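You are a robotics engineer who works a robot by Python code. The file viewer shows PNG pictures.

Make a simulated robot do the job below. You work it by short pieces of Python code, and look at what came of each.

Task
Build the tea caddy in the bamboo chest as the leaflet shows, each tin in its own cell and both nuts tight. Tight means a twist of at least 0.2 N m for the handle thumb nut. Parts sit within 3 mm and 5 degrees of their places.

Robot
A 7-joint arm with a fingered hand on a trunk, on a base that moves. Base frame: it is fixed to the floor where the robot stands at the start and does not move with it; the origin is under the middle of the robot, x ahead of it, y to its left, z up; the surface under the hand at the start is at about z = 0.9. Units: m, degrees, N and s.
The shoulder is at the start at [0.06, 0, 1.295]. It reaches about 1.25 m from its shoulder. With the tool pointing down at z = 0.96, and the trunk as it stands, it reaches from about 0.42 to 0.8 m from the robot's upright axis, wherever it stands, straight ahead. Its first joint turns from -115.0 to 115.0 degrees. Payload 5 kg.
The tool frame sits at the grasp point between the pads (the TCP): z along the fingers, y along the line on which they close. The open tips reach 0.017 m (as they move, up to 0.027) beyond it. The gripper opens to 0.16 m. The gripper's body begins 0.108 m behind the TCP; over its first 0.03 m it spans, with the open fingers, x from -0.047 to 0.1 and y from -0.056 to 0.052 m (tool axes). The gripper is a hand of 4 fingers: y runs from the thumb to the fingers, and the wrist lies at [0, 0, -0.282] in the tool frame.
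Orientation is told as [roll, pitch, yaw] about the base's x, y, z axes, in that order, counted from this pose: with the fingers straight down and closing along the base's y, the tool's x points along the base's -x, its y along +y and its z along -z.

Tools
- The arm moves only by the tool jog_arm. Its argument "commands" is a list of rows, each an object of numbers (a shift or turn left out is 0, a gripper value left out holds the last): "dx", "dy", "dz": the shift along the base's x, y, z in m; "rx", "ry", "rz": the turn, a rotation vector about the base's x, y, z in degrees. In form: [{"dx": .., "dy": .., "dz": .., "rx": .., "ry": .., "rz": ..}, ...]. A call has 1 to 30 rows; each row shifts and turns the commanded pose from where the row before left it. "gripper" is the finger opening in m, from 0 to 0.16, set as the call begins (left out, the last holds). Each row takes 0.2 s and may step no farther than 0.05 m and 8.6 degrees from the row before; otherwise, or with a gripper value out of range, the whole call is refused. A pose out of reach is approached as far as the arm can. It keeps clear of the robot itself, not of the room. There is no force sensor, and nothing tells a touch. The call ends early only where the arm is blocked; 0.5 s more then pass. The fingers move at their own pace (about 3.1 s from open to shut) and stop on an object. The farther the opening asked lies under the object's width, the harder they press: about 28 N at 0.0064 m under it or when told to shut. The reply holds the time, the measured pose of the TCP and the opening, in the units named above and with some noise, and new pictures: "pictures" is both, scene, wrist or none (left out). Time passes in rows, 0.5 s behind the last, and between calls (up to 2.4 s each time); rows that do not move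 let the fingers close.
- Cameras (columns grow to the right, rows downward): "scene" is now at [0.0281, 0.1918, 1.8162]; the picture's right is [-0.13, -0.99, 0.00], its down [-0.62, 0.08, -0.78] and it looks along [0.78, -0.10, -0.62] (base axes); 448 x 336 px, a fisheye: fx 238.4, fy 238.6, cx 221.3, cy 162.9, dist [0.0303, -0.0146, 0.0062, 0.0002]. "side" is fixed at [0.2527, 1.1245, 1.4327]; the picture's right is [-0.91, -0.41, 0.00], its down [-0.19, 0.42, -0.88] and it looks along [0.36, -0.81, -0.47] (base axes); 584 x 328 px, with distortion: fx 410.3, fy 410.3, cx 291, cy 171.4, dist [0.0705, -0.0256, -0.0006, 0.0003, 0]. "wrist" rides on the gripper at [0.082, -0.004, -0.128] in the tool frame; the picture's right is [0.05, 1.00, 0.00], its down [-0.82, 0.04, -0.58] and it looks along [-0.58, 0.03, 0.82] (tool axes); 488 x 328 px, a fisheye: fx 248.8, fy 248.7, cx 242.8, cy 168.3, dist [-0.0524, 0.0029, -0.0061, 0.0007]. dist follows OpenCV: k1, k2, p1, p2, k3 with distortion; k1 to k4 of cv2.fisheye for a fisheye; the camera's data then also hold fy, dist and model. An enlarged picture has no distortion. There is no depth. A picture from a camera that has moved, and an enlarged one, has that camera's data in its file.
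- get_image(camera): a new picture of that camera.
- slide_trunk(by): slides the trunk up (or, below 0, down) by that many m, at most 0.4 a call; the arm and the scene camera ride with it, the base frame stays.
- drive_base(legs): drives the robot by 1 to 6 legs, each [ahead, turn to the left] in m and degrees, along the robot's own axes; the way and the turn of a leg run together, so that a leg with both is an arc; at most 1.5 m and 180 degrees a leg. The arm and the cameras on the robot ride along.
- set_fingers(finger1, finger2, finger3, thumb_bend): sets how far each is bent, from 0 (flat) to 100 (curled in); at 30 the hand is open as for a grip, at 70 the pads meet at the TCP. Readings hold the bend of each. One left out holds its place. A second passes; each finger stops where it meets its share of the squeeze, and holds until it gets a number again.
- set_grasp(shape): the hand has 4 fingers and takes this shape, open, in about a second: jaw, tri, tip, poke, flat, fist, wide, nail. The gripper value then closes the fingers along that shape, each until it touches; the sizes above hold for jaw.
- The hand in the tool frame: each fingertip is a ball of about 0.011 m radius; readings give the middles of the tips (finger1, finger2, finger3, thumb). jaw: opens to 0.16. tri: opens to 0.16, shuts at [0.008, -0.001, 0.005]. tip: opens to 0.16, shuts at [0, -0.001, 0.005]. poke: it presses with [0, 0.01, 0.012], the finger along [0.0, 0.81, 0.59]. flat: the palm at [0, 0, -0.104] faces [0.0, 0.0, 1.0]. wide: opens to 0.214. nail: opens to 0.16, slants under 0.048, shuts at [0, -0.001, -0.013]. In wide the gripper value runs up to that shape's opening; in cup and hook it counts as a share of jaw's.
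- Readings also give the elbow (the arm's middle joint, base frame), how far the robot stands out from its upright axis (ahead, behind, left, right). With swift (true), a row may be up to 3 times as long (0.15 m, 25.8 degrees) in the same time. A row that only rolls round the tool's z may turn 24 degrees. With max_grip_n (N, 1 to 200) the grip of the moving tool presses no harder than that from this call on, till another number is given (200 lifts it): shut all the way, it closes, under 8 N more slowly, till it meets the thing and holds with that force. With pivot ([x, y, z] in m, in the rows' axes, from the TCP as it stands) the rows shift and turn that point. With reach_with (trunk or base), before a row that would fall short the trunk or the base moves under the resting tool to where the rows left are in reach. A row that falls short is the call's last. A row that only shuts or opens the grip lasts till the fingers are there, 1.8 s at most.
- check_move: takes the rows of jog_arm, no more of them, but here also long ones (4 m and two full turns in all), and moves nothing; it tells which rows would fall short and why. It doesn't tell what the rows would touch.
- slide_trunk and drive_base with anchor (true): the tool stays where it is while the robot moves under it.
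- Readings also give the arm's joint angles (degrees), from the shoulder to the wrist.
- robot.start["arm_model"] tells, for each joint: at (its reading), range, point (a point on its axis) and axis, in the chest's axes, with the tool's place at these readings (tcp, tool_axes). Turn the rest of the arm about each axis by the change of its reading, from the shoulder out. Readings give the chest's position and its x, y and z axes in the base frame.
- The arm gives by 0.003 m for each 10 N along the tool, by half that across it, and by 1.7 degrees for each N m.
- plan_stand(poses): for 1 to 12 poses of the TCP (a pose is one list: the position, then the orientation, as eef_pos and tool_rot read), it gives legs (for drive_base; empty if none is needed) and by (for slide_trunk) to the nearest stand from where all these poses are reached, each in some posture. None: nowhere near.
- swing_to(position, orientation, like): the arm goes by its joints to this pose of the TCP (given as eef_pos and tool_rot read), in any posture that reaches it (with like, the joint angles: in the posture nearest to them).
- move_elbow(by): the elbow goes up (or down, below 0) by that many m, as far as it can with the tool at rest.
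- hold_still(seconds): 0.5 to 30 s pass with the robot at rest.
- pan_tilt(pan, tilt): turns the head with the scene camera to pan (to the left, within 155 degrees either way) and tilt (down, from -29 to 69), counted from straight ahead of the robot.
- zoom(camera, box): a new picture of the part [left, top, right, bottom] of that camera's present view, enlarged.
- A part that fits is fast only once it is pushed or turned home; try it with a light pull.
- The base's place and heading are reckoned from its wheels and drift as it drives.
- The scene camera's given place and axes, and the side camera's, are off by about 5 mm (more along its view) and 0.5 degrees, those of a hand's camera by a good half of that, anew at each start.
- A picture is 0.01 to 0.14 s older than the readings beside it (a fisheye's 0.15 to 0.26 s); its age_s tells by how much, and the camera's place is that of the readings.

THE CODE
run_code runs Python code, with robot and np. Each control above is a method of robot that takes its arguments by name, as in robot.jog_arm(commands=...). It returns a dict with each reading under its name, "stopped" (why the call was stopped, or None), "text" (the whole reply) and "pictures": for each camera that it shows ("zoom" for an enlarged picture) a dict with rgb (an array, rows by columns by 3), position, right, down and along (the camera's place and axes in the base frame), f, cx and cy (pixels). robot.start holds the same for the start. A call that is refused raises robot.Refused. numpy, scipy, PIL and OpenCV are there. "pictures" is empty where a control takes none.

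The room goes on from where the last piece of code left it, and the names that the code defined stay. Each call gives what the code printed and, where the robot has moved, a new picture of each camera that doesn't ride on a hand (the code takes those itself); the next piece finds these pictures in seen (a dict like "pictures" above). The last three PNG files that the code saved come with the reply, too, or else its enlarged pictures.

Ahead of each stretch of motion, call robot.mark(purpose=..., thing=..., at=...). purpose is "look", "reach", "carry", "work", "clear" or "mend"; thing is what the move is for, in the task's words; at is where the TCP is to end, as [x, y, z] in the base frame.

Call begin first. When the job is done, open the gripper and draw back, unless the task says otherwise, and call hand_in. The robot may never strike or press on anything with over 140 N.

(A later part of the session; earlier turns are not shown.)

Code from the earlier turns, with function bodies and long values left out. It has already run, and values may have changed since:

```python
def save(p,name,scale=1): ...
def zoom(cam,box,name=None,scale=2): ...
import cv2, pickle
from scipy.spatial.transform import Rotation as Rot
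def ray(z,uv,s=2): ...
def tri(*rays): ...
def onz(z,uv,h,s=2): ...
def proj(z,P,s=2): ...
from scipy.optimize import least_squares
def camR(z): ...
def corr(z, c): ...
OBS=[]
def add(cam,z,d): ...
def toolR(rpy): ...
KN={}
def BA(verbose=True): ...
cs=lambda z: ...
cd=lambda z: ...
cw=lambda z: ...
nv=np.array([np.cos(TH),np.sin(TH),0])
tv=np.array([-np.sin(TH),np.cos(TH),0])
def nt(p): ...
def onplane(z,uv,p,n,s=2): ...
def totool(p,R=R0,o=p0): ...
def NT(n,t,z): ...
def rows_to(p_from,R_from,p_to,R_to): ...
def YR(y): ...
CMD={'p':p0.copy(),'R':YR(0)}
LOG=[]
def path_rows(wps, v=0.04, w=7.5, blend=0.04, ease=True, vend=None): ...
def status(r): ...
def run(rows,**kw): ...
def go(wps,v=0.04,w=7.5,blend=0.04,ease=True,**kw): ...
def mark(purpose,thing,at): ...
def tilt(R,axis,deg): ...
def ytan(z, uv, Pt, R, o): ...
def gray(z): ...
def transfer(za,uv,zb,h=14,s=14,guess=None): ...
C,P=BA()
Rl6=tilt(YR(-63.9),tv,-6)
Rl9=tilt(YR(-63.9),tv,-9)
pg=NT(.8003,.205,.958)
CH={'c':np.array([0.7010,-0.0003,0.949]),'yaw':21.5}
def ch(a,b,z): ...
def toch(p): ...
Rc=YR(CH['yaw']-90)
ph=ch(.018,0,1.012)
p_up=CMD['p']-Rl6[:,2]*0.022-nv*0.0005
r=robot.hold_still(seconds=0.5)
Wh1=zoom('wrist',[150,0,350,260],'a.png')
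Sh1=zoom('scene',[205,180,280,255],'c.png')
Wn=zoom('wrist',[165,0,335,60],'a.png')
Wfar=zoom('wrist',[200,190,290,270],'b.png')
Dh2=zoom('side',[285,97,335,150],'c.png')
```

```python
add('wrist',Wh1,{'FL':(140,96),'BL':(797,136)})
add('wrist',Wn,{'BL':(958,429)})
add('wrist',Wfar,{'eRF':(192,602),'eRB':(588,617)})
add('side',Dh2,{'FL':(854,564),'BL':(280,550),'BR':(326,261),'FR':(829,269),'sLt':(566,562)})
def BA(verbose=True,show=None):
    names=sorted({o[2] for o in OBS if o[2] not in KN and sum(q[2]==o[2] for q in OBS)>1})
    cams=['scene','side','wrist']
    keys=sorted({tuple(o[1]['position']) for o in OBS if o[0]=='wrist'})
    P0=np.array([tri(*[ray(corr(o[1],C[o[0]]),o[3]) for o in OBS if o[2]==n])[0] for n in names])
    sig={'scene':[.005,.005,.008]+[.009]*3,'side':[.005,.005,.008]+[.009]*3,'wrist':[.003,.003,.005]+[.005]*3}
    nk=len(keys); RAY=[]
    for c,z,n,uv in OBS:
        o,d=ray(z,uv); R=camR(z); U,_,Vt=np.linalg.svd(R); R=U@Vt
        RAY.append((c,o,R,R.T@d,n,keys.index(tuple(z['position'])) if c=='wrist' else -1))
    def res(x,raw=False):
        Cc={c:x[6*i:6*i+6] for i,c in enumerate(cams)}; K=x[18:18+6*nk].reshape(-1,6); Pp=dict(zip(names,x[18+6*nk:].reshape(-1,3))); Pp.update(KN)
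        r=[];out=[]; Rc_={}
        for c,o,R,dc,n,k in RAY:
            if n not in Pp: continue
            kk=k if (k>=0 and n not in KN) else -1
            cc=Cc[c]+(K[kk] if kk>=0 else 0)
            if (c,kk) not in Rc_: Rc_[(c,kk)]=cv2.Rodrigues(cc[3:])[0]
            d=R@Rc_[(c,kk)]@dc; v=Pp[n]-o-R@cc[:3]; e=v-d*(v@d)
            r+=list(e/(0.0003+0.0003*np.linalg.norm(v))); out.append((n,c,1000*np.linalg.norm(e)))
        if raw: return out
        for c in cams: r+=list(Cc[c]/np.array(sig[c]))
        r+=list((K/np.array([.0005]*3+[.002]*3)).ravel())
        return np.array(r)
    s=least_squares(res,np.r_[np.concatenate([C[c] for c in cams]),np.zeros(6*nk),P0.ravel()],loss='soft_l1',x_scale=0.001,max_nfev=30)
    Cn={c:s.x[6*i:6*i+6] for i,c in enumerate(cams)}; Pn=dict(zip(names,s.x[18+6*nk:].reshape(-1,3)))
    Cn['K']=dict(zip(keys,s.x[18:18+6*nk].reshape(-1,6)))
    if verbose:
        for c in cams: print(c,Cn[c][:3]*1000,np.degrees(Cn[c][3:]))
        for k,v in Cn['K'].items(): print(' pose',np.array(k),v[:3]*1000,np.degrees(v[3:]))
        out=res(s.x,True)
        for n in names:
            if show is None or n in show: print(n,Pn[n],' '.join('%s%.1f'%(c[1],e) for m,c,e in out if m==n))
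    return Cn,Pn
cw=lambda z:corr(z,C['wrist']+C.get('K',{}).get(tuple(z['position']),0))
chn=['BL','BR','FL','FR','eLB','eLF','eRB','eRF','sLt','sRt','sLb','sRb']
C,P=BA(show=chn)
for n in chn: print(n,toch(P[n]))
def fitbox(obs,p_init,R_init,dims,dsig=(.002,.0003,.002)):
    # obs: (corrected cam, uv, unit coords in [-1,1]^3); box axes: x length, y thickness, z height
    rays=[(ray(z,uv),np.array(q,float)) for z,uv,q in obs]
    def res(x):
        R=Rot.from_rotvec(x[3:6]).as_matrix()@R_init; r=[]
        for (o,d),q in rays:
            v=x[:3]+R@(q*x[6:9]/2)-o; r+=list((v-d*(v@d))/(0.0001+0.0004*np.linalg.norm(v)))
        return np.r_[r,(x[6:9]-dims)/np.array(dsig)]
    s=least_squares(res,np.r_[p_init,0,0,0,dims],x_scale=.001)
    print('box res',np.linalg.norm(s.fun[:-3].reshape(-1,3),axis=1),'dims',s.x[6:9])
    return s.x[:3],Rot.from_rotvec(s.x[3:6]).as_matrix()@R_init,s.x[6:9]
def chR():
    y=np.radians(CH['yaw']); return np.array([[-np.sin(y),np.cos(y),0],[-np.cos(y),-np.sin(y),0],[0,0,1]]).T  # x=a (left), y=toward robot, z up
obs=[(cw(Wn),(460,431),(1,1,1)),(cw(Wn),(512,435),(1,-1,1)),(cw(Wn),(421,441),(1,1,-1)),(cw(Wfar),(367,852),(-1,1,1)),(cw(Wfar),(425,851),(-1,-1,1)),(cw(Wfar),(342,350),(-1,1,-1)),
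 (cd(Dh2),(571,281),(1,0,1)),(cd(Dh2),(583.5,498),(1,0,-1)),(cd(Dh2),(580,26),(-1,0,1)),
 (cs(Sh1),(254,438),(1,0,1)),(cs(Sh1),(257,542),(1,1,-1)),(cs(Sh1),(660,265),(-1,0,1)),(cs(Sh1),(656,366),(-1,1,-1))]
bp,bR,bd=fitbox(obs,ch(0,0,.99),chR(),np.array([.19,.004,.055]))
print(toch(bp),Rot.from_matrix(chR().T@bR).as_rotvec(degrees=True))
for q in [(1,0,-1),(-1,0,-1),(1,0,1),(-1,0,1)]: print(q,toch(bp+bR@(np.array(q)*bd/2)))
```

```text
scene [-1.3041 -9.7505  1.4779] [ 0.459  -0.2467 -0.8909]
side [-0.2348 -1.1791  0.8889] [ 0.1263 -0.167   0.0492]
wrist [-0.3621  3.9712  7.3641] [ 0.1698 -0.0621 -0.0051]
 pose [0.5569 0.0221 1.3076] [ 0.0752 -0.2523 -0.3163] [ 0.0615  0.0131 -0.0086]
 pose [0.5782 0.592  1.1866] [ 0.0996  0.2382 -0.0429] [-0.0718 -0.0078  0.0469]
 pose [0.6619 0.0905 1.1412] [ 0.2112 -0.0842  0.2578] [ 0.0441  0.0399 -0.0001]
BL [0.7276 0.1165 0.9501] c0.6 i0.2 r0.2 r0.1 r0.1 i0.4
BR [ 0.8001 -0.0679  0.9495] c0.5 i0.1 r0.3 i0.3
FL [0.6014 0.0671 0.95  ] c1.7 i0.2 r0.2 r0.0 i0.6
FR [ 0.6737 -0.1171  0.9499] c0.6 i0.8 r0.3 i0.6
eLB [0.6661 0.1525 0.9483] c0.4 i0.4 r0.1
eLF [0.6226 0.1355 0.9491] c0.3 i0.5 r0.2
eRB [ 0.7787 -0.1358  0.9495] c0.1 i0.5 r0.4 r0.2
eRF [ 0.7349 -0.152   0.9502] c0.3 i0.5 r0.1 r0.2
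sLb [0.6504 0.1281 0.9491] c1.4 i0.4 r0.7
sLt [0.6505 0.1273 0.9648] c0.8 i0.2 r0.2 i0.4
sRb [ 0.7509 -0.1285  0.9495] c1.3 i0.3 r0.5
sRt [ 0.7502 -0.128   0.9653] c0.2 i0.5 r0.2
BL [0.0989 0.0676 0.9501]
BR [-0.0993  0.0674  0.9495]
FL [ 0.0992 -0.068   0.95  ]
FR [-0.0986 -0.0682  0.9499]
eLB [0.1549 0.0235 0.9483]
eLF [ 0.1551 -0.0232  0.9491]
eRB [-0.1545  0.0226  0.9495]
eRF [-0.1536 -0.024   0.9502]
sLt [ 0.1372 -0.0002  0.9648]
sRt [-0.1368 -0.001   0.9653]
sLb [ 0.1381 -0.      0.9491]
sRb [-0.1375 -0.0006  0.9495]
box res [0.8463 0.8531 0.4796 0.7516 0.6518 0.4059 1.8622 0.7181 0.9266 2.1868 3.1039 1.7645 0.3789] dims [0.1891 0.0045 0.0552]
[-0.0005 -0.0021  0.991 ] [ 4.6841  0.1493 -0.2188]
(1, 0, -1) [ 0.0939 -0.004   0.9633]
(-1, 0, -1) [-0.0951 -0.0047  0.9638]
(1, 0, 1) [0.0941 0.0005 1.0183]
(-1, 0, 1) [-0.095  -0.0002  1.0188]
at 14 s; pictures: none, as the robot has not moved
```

```python
CH['c']=ch(0.0001,-0.0003,0.9497); CH['yaw']=21.42
def meas(r): return np.array(r['eef_pos']),toolR(r['tool_rot'])
def place_delta(bp,bR,tp,tR):
    # new commanded pose that takes a held body from (bp,bR) to (tp,tR)
    D=tR@bR.T; pm,_=meas(LOG[-1][1]); 
    pnew=tp+D@(pm-bp)
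    return CMD['p']+(pnew-pm),D@CMD['R']
tp=ch(0,0,0.9497+0.003+0.0276)
pn,Rn=place_delta(bp,bR,tp,chR())
r=go([(pn,Rn)],v=0.006,w=2.5,ease=False)
r=robot.hold_still(seconds=0.5); status(r)
Wn=zoom('wrist',[165,0,335,60],'a.png')
Wfar=zoom('wrist',[200,190,290,270],'b.png')
Dh2=zoom('side',[285,100,335,153],'c.png')
Sh1=zoom('scene',[212,190,274,250])
```

```text
t 14.8 stopped None ntz [ 0.6309 -0.2897  1.0024] err mm [-0.1408 -0.7742  1.062 ] rot err [ 0.0245  0.1005 -0.0444] w 0.0036 bend [70.0, 70.0, 70.0, 69.0]
  joints [4.6, 38.6, 6.5, 111.3, -5.1, 26.1, -16.8] elbow ntz [ 0.3535 -0.1959  1.6578]
t 15.3 stopped None ntz [ 0.631  -0.2901  1.0022] err mm [ 0.1592 -1.0742  0.862 ] rot err [ 0.0245  0.1005 -0.0444] w 0.0036 bend [70.0, 70.0, 70.0, 69.0]
  joints [4.7, 38.6, 6.6, 111.3, -5.1, 26.1, -16.8] elbow ntz [ 0.3537 -0.1973  1.6581]
at 15 s; pictures: scene, side, a.png, b.png, c.png
```

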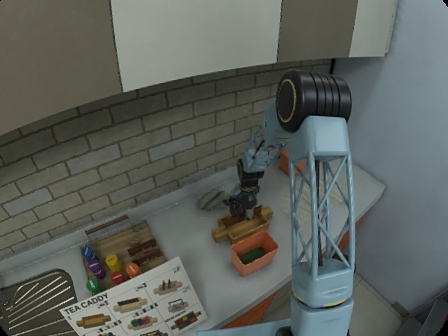

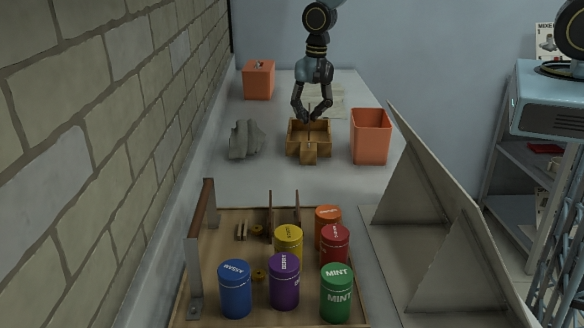

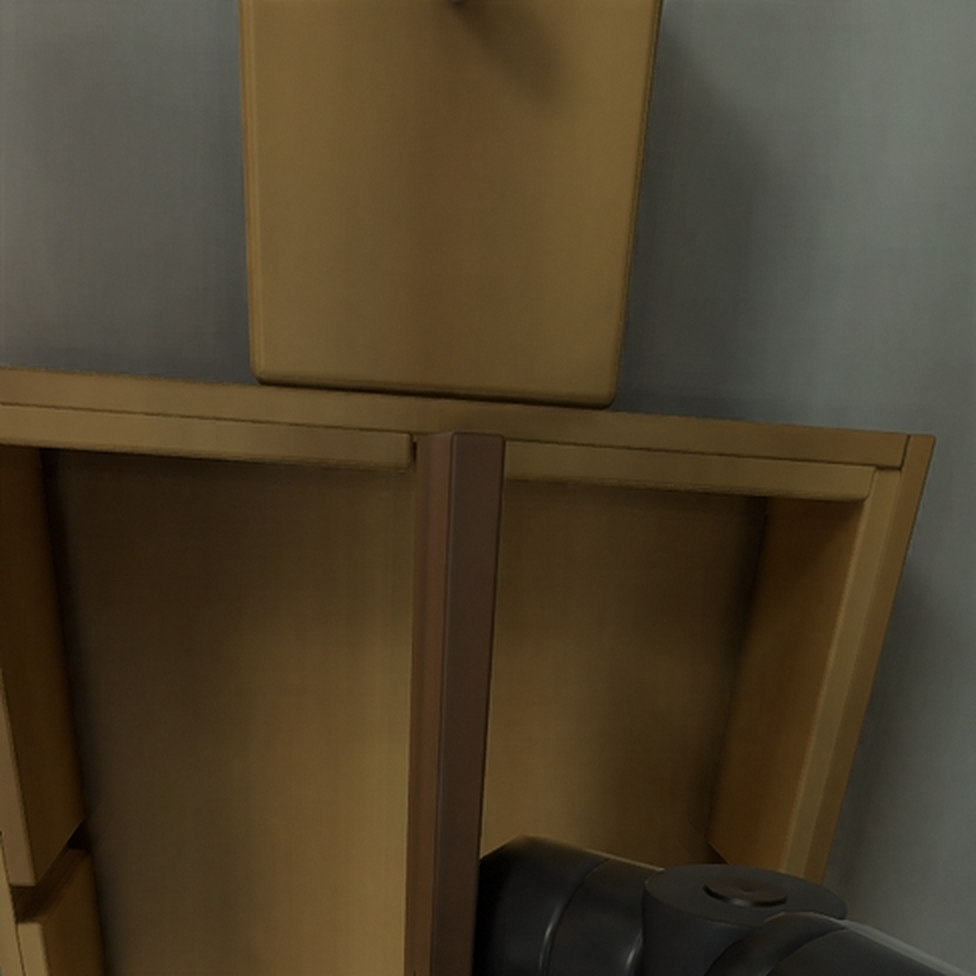

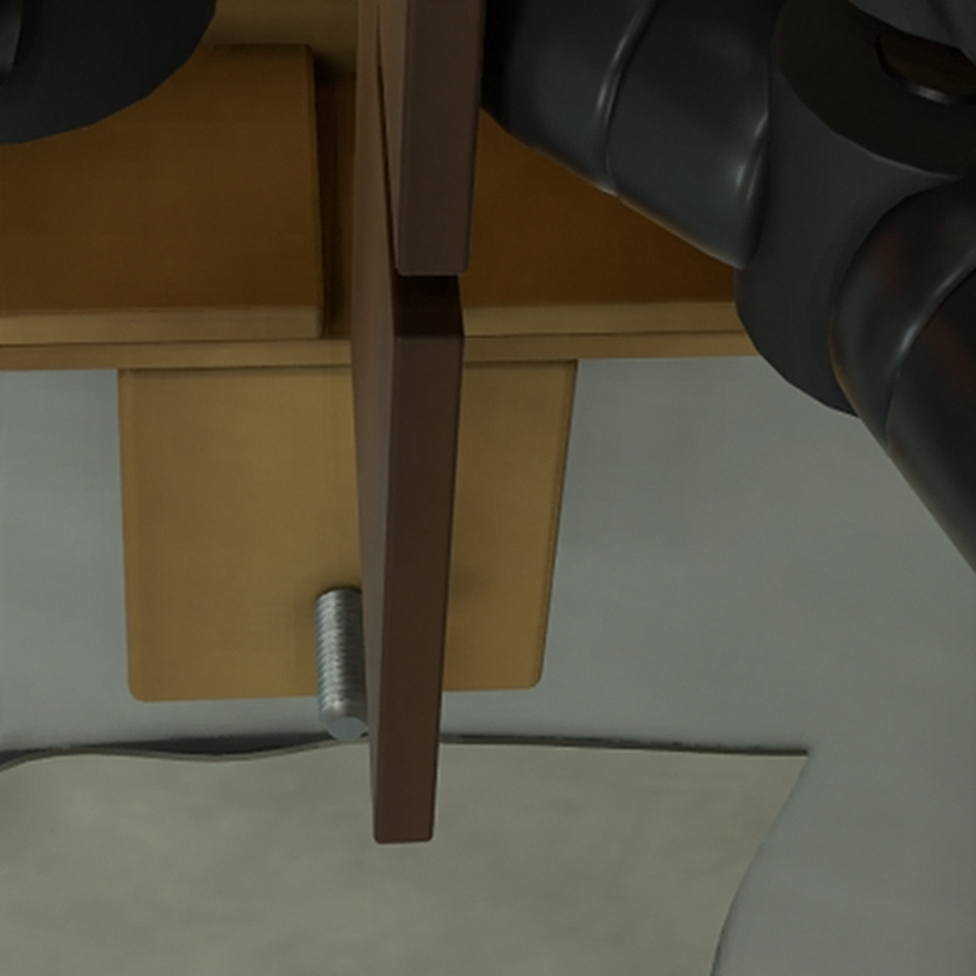

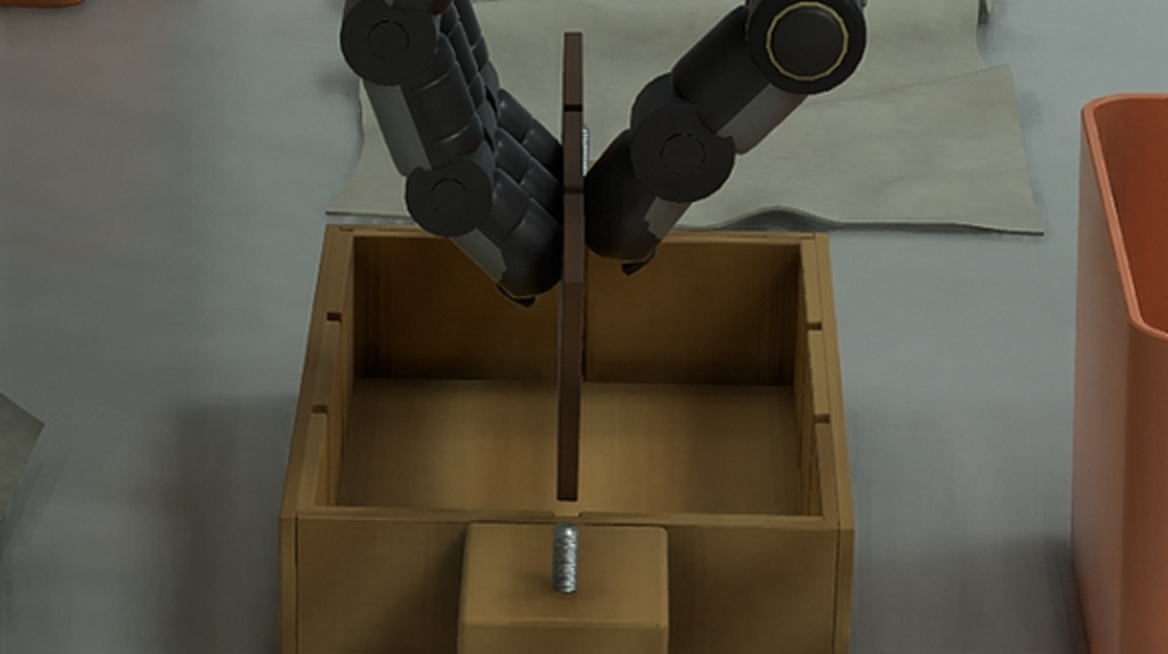

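```python
def campose_fit(z,cam,obs,sig=(.0007,.003)):
    # refine one picture's pose from known points; obs: (picture, uv, P)
    def res(x):
        r=[]
        for zz,uv,Pt in obs:
            o,d=ray(corr(zz,C[cam]+x),uv); v=Pt-o; r+=list((v-d*(v@d))/0.0002)
        return np.r_[r,x[:3]/sig[0],x[3:]/sig[1]]
    s=least_squares(res,np.zeros(6),x_scale=.001); print('pose fit',s.x[:3]*1000,np.degrees(s.x[3:]),np.linalg.norm(s.fun[:-6].reshape(-1,3),axis=1)*.2)
    return s.x
zr=0.9497
z=cw(Wn); print('near groove front side',toch(onz(z,(411,436),zr)),toch(onz(z,(411,470),zr)),'BL',toch(onz(z,(935,436),zr)),'ear',toch(onz(z,(250,375),zr)),toch(onz(z,(616,400),zr)))
print('div near bottom front',toch(onz(z,(416,443),zr+.004)),'top',toch(onz(z,(452,433),zr+.059)),toch(onz(z,(505,436),zr+.059)))
z=cw(Wfar); print('far groove front side',toch(onz(z,(322,338),zr)),toch(onz(z,(322,306),zr)),'ear',toch(onz(z,(118,372),zr)),toch(onz(z,(577,362),zr)))
print('div far bottom front',toch(onz(z,(352,345),zr+.004)),'top',toch(onz(z,(374,842),zr+.059)),toch(onz(z,(433,840),zr+.059)))
obs=[(cw(Wn),(452,433),(1,1,1)),(cw(Wn),(505,436),(1,-1,1)),(cw(Wn),(416,443),(1,1,-1)),(cw(Wfar),(374,842),(-1,1,1)),(cw(Wfar),(433,840),(-1,-1,1)),(cw(Wfar),(352,345),(-1,1,-1)),
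 (cd(Dh2),(572,282),(1,0,1)),(cd(Dh2),(567.5,500),(1,0,-1)),(cd(Dh2),(573,33),(-1,0,1))]
bp,bR,bd=fitbox(obs,ch(0,0,.98),chR(),np.array([.189,.0045,.055]))
print(toch(bp),Rot.from_matrix(chR().T@bR).as_rotvec(degrees=True))
for q in [(1,0,-1),(-1,0,-1),(1,0,1),(-1,0,1)]: print(q,toch(bp+bR@(np.array(q)*bd/2)))
```

```text
near groove front side [ 0.0951 -0.0036  0.9497] [ 0.0915 -0.0034  0.9497] BL [0.0989 0.0671 0.9497] ear [ 0.1002 -0.0241  0.9497] [0.1003 0.023  0.9497]
div near bottom front [ 0.0943 -0.0031  0.9537] top [ 0.0942 -0.0033  1.0087] [0.0942 0.0013 1.0087]
far groove front side [-0.0949 -0.004   0.9497] [-0.0904 -0.0041  0.9497] ear [-0.0992 -0.0245  0.9497] [-0.0993  0.0223  0.9497]
div far bottom front [-0.0918 -0.0012  0.9537] top [-0.0904 -0.0018  1.0087] [-0.0905  0.003   1.0087]
box res [0.2455 0.2164 0.89   0.8591 0.1458 0.5305 1.5948 1.0534 1.6167] dims [0.1878 0.0047 0.0545]
[0.0004 0.0001 0.9798] [-0.2674 -0.2571  0.5382]
(1, 0, -1) [ 0.0944 -0.0006  0.953 ]
(-1, 0, -1) [-0.0934  0.0012  0.9522]
(1, 0, 1) [ 0.0942 -0.0009  1.0075]
(-1, 0, 1) [-0.0936  0.0009  1.0067]
at 15 s; pictures: none, as the robot has not moved
```

```python
def nudge(da=0,db=0,dz=0,rz=0,about=None,ra=0,rb=0,**kw):
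    Rm=chR(); av=Rm[:,0]; bv=-Rm[:,1]
    D=Rot.from_rotvec(np.array([0,0,rz])+ra*av+rb*bv,degrees=True).as_matrix()
    pm,_=meas(LOG[-1][1]); about=pm if about is None else about
    d=da*av+db*bv+np.array([0,0,dz])+(D-np.eye(3))@(pm-about)
    kw.setdefault('v',0.006); kw.setdefault('ease',False)
    return go([(CMD['p']+d,D@CMD['R'])],**kw)
def settle():
    r=robot.hold_still(seconds=0.5); status(r); return r
r=nudge(db=-0.00085,dz=-0.001,rz=-0.76,about=ch(0,0,.953))
r=settle()
Wn=zoom('wrist',[205,0,295,45],'a.png')
Wfar=zoom('wrist',[200,190,290,270],'b.png')
Dh2=zoom('side',[285,100,335,153],'c.png')
```

```text
t 15.6 stopped None ntz [ 0.6291 -0.2892  1.0003] err mm [-1.3651 -0.947  -0.038 ] rot err [-0.0102  0.1936  0.2159] w 0.0036 bend [70.0, 70.0, 70.0, 69.0]
  joints [4.5, 38.6, 6.4, 111.5, -4.9, 25.9, -16.4] elbow ntz [ 0.3568 -0.1946  1.6573]
t 16.1 stopped None ntz [ 0.629  -0.2892  1.0004] err mm [-1.4651 -0.947   0.062 ] rot err [-0.0103  0.1936  0.3159] w 0.0036 bend [70.0, 70.0, 70.0, 69.0]
  joints [4.5, 38.6, 6.4, 111.5, -4.9, 25.9, -16.4] elbow ntz [ 0.3568 -0.1946  1.6573]
at 16 s; pictures: scene, side, a.png, b.png, c.png
```

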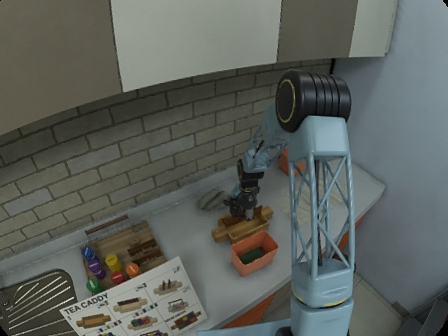

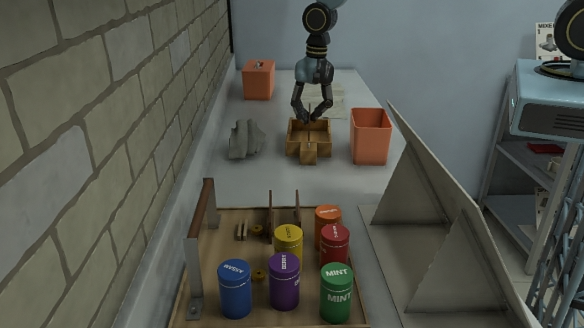

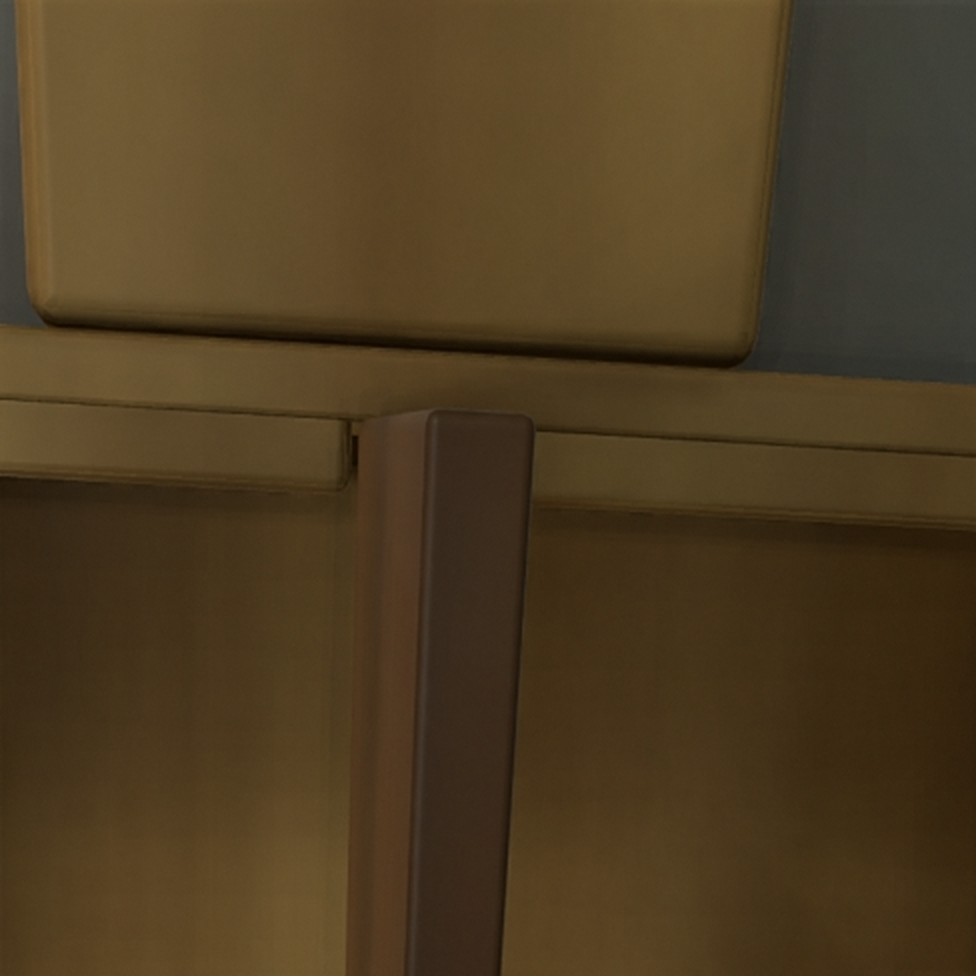

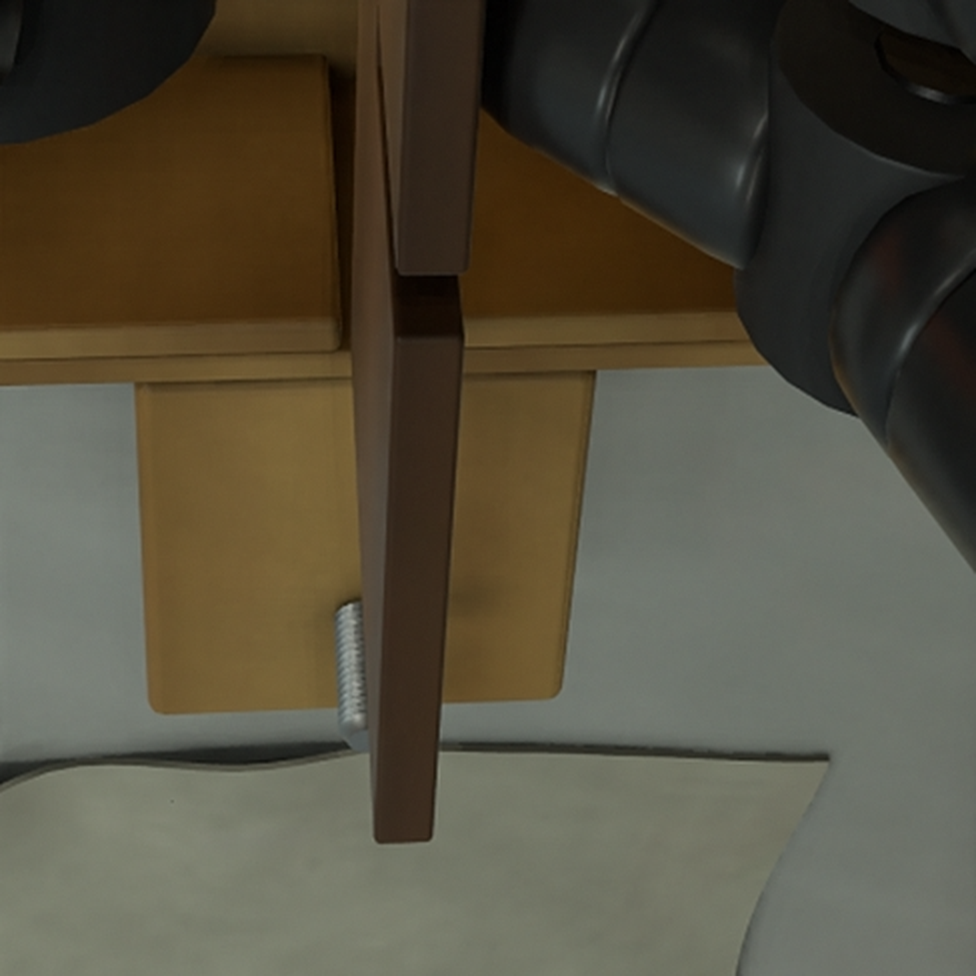

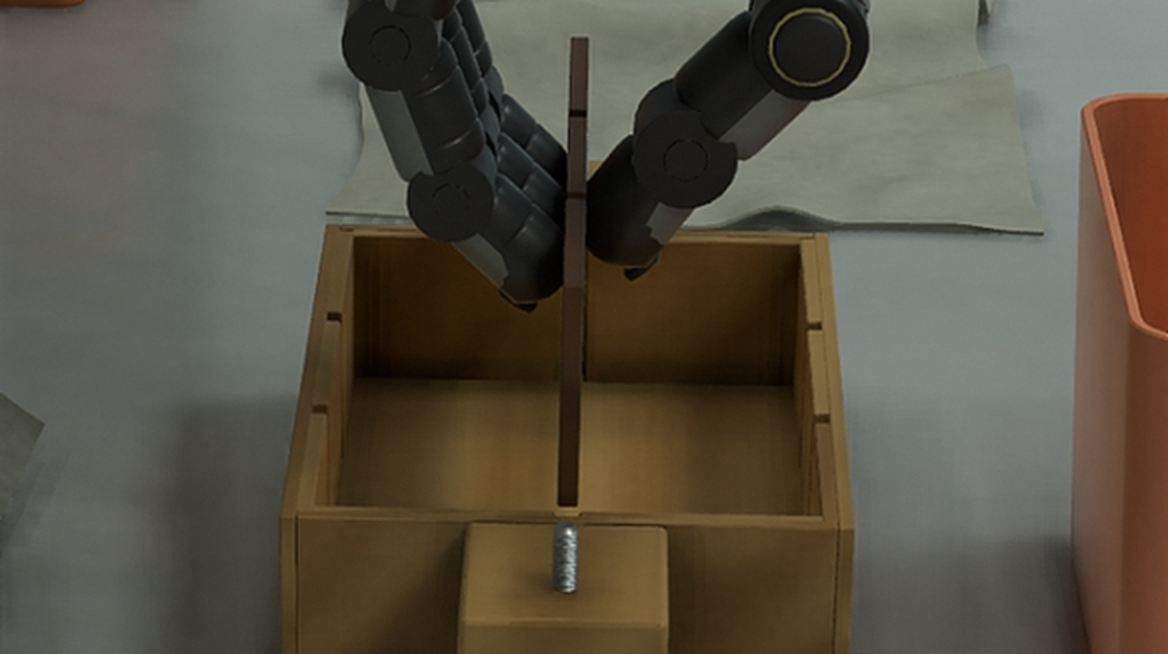

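```python
r=go([(CMD['p']-0.0007*chR()[:,0]+[0,0,-0.0005],CMD['R']),(CMD['p']-0.0007*chR()[:,0]+[0,0,-0.009],CMD['R'])],v=0.003,ease=False,blend=0.0002)
r=settle()
Wn=zoom('wrist',[205,0,295,45],'a.png')
Wfar=zoom('wrist',[200,190,290,270],'b.png')
Dh2=zoom('side',[285,100,335,153],'c.png')
```

```text
t 17.4 stopped None ntz [ 0.6298 -0.2911  0.9908] err mm [-0.1208 -1.5953 -0.538 ] rot err [0.0256 0.1002 0.2156] w 0.0036 bend [70.0, 70.0, 70.0, 69.0]
  joints [4.5, 39.5, 6.3, 111.5, -5.0, 25.0, -16.4] elbow ntz [ 0.357  -0.2016  1.6534]
t 17.9 stopped None ntz [ 0.6299 -0.2911  0.9908] err mm [-0.0208 -1.5953 -0.538 ] rot err [0.1191 0.1359 0.1157] w 0.0036 bend [70.0, 70.0, 70.0, 69.0]
  joints [4.5, 39.5, 6.3, 111.5, -5.0, 25.0, -16.4] elbow ntz [ 0.357  -0.2016  1.6534]
at 18 s; pictures: scene, side, a.png, b.png, c.png
```

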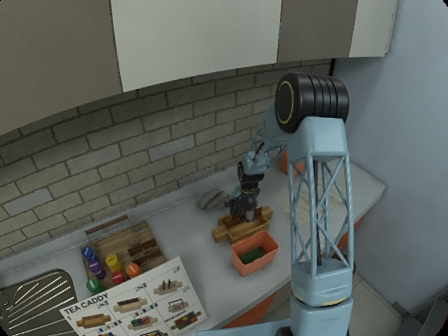

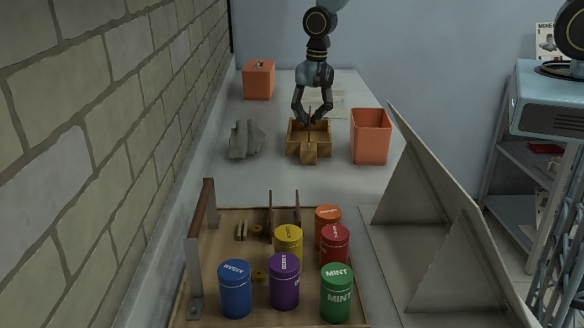

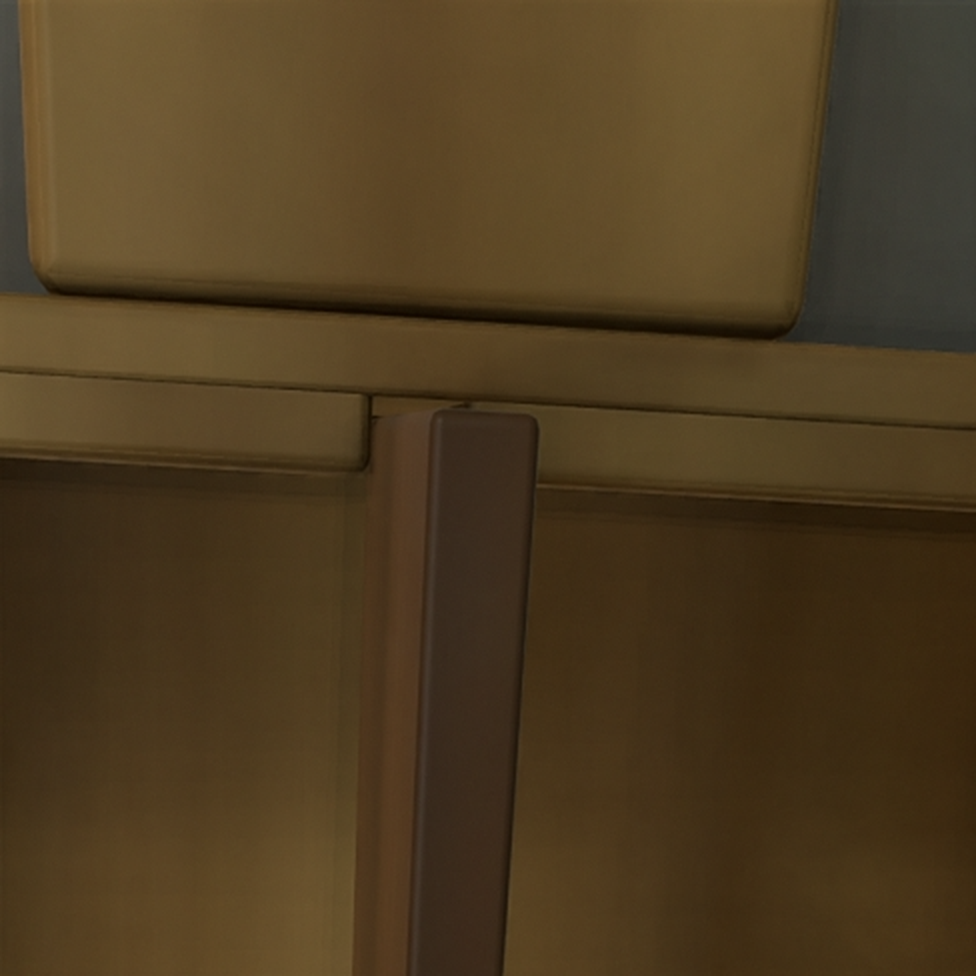

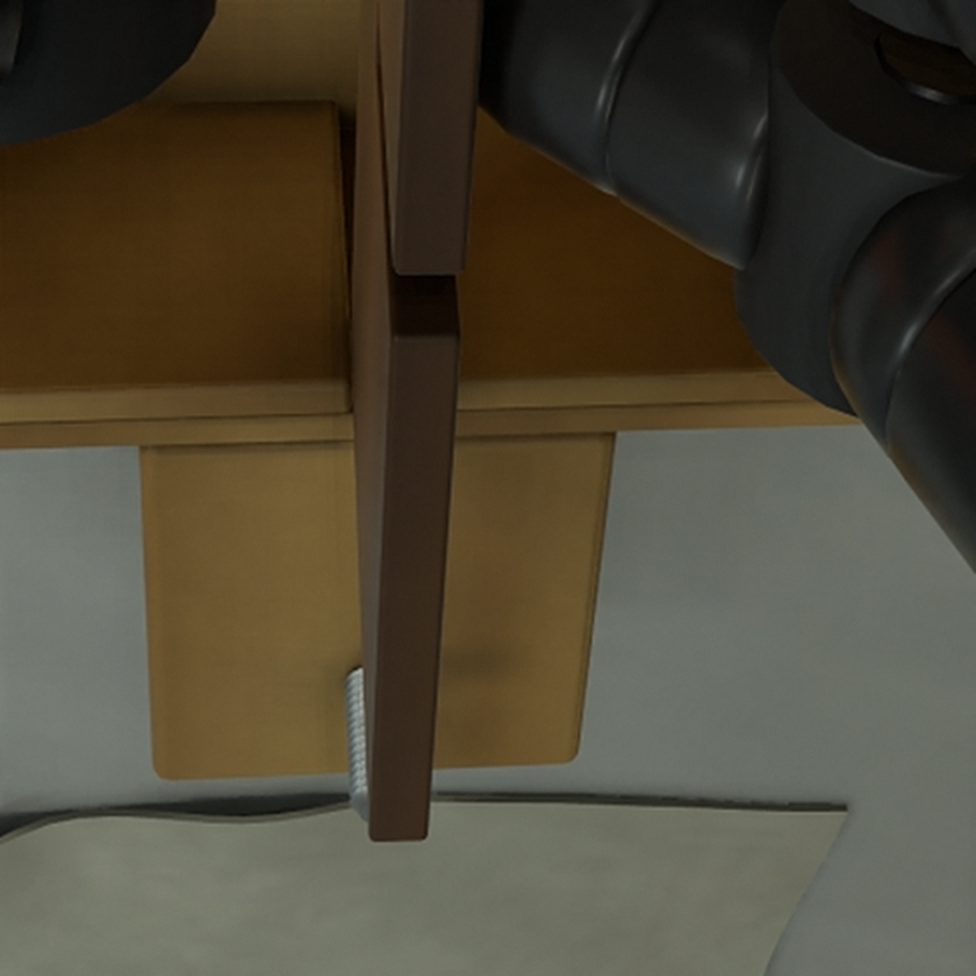

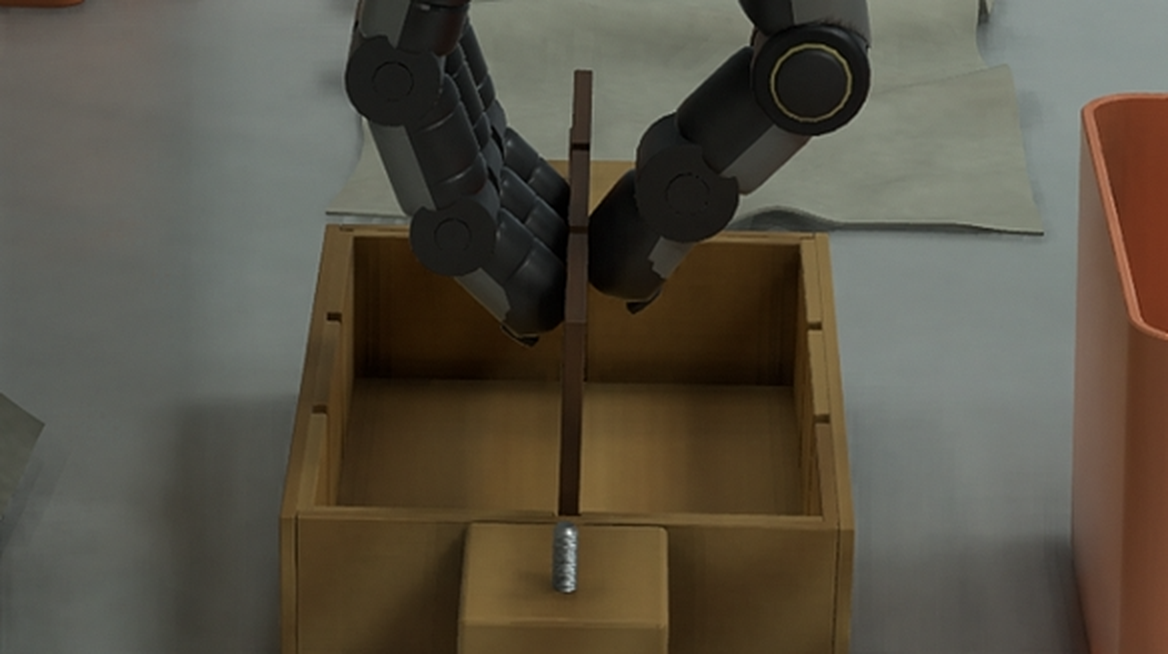

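```python
av=chR()[:,0]; bv=-chR()[:,1]
fl=onplane(cd(Dh2),(650,383),ch(-.0912,0,0),av); print('floor',toch(fl))
top=onplane(cd(Dh2),(577,321),ch(.0935,0,0),av); print('top',toch(top))
dn=top[2]-0.055-fl[2]; print(dn)
mark('work','long divider',CMD['p']-[0,0,dn+.002])
pA=CMD['p']+0.0006*bv+0.0004*av
r=go([(pA-[0,0,.005],CMD['R']),(pA-[0,0,dn+0.002],CMD['R'])],v=0.007,blend=0.001)
r=settle()
Wn=zoom('wrist',[150,0,350,260],'a.png')
Sh1=zoom('scene',[212,190,274,250],'b.png')
Dh2=zoom('side',[285,100,335,153],'c.png')
```

```text
floor [-0.0912 -0.021   0.9083]
top [ 0.0935 -0.0014  0.9981]
0.034817456995967166
t 19.4 stopped None ntz [ 0.6305 -0.2906  0.9579] err mm [-0.1332 -1.4868  3.3795] rot err [0.0615 0.0069 0.2153] w 0.0034 bend [70.0, 70.0, 70.0, 69.0]
  joints [4.0, 42.9, 5.7, 111.0, -5.4, 22.1, -16.1] elbow ntz [ 0.376  -0.2074  1.6308]
t 19.9 stopped None ntz [ 0.6307 -0.2907  0.9579] err mm [ 0.0668 -1.4868  3.3795] rot err [0.0615 0.0069 0.2153] w 0.0034 bend [70.0, 70.0, 70.0, 69.0]
  joints [4.0, 42.9, 5.7, 111.1, -5.4, 22.0, -16.1] elbow ntz [ 0.3773 -0.208   1.6318]
at 20 s; pictures: scene, side, a.png, b.png, c.png
```

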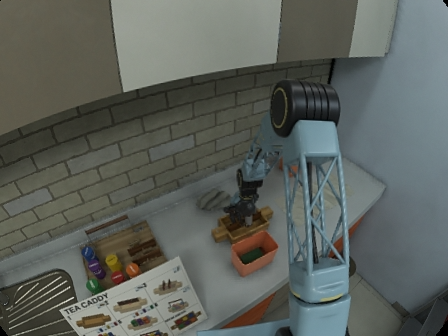

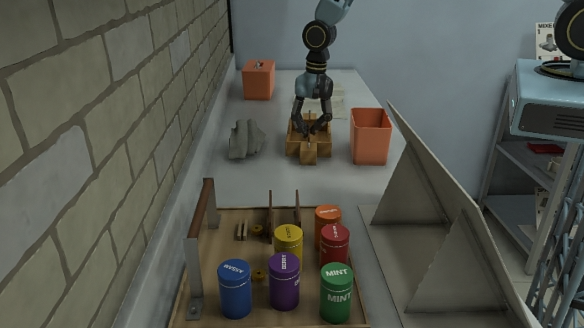

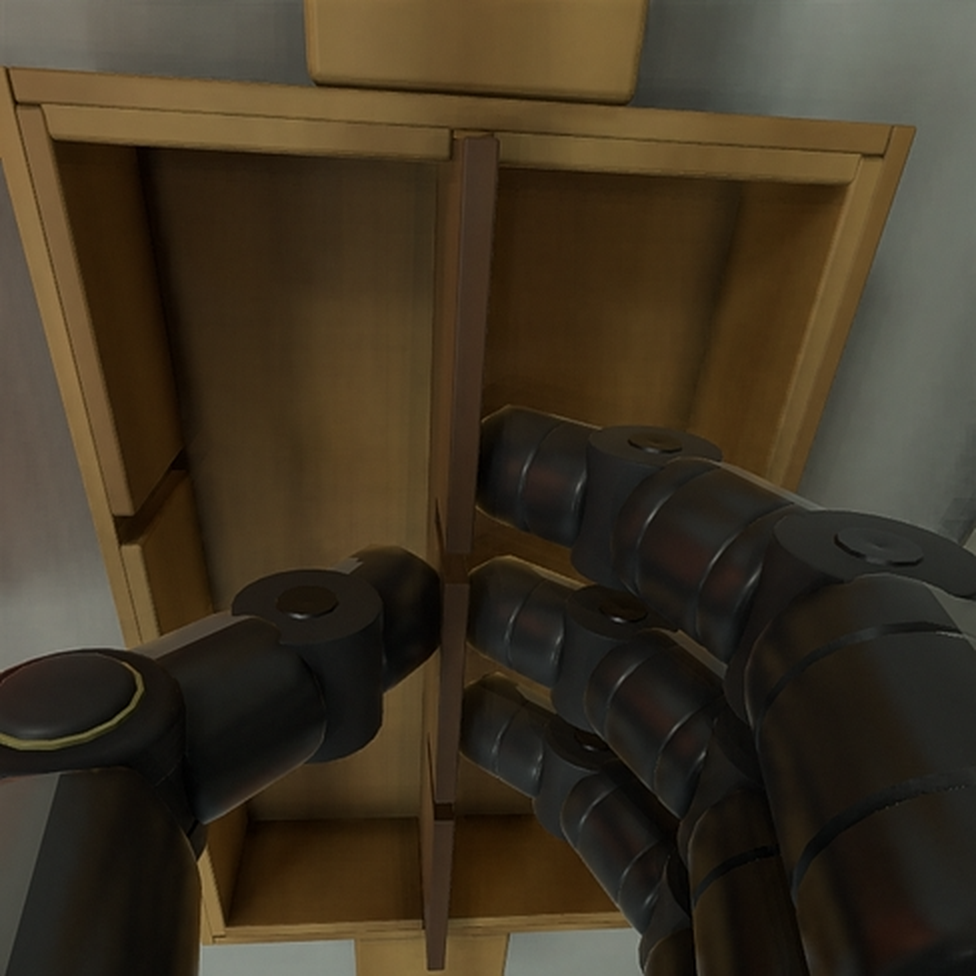

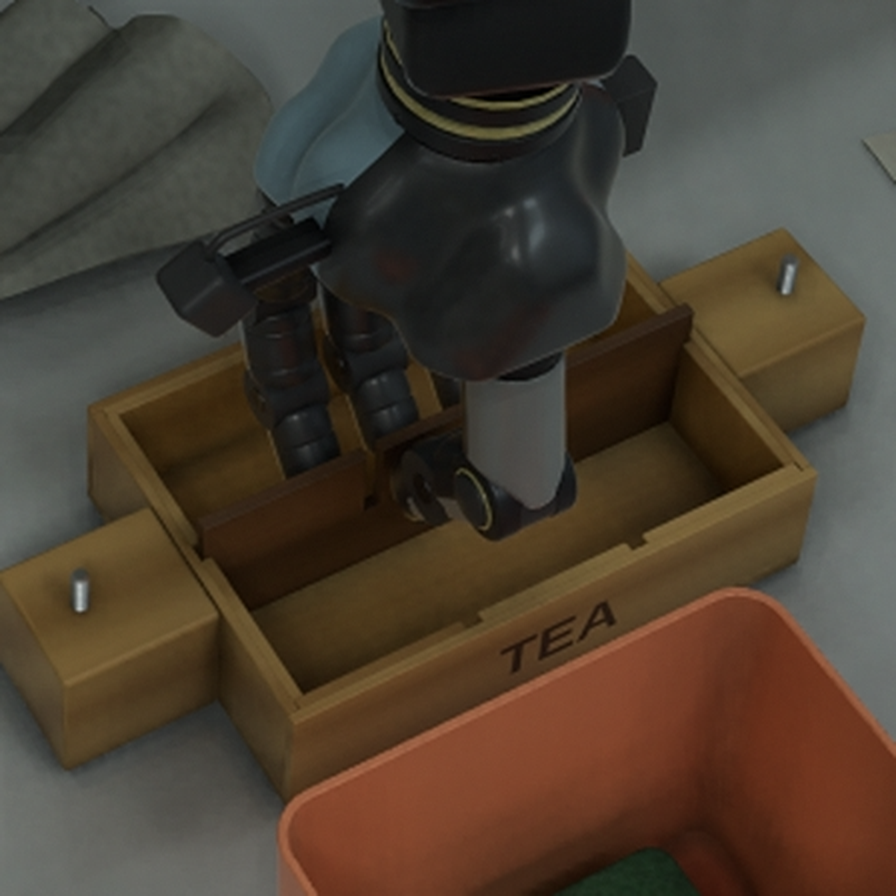

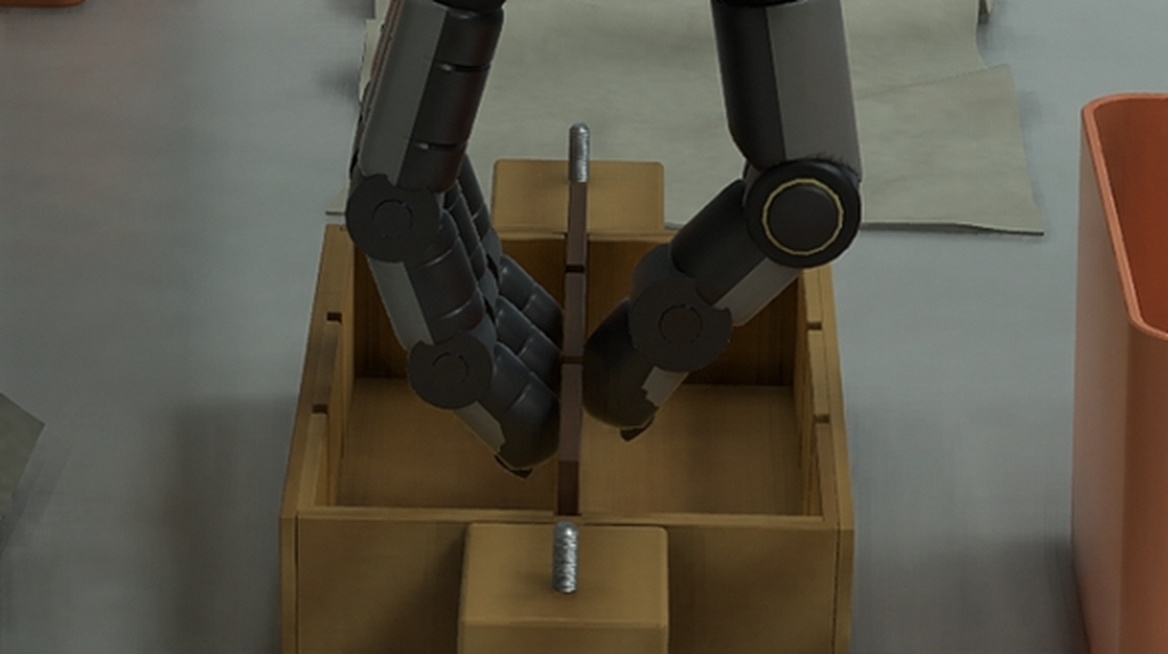

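```python
print('tops',toch(onplane(cd(Dh2),(569,461),ch(.0938,0,0),av)),toch(onplane(cd(Dh2),(578,183),ch(-.094,0,0),av)))
mark('clear','long divider',CMD['p']+[0,0,.07])
r=run([{'dz':0.003},{},{}],gripper=0.024)
Rx=tilt(YR(-63.6),tv,-4.5)
pg=NT(.744,.1385,.960)
mark('reach','cross divider',pg)
r=go([(CMD['p']+[0,0,.075],CMD['R']),(NT(.742,.11,1.04),Rx),(pg-Rx[:,2]*0.035,Rx)],blend=0.04)
r=settle()
Wn=zoom('wrist',[130,0,370,240],'a.png')
Sh1=zoom('scene',[212,190,274,250],'b.png')
Dh2=zoom('side',[215,160,325,250],'c.png')
```

```text
tops [ 0.0938 -0.0002  0.9627] [-0.094  -0.0002  0.9646]
t 21.0 stopped None ntz [ 0.6294 -0.2907  0.9582] err mm [-1.1332 -2.0868  0.6795] rot err [0.0255 0.1003 0.4156] w 0.0159 bend [66.0, 67.0, 66.0, 66.0]
  joints [4.0, 42.7, 5.7, 111.1, -5.4, 22.2, -16.1] elbow ntz [ 0.3773 -0.208   1.6318]
t 24.6 stopped None ntz [0.7395 0.135  0.9971] err mm [-0.0202 -3.9273  2.2079] rot err [-0.1499  0.1489 -0.299 ] w 0.0244 bend [64.0, 64.0, 64.0, 63.0]
  joints [-37.6, 43.9, 2.9, 100.1, -5.9, 32.0, 18.4] elbow ntz [0.4238 0.0501 1.6254]
t 25.1 stopped None ntz [0.7398 0.1353 0.9968] err mm [ 0.0798 -3.5273  1.9079] rot err [-0.1499  0.1489 -0.299 ] w 0.0244 bend [64.0, 64.0, 64.0, 63.0]
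  joints [-37.5, 43.9, 3.0, 100.1, -5.9, 31.9, 18.4] elbow ntz [0.4238 0.0501 1.6254]
at 25 s; pictures: scene, side, a.png, b.png, c.png
```

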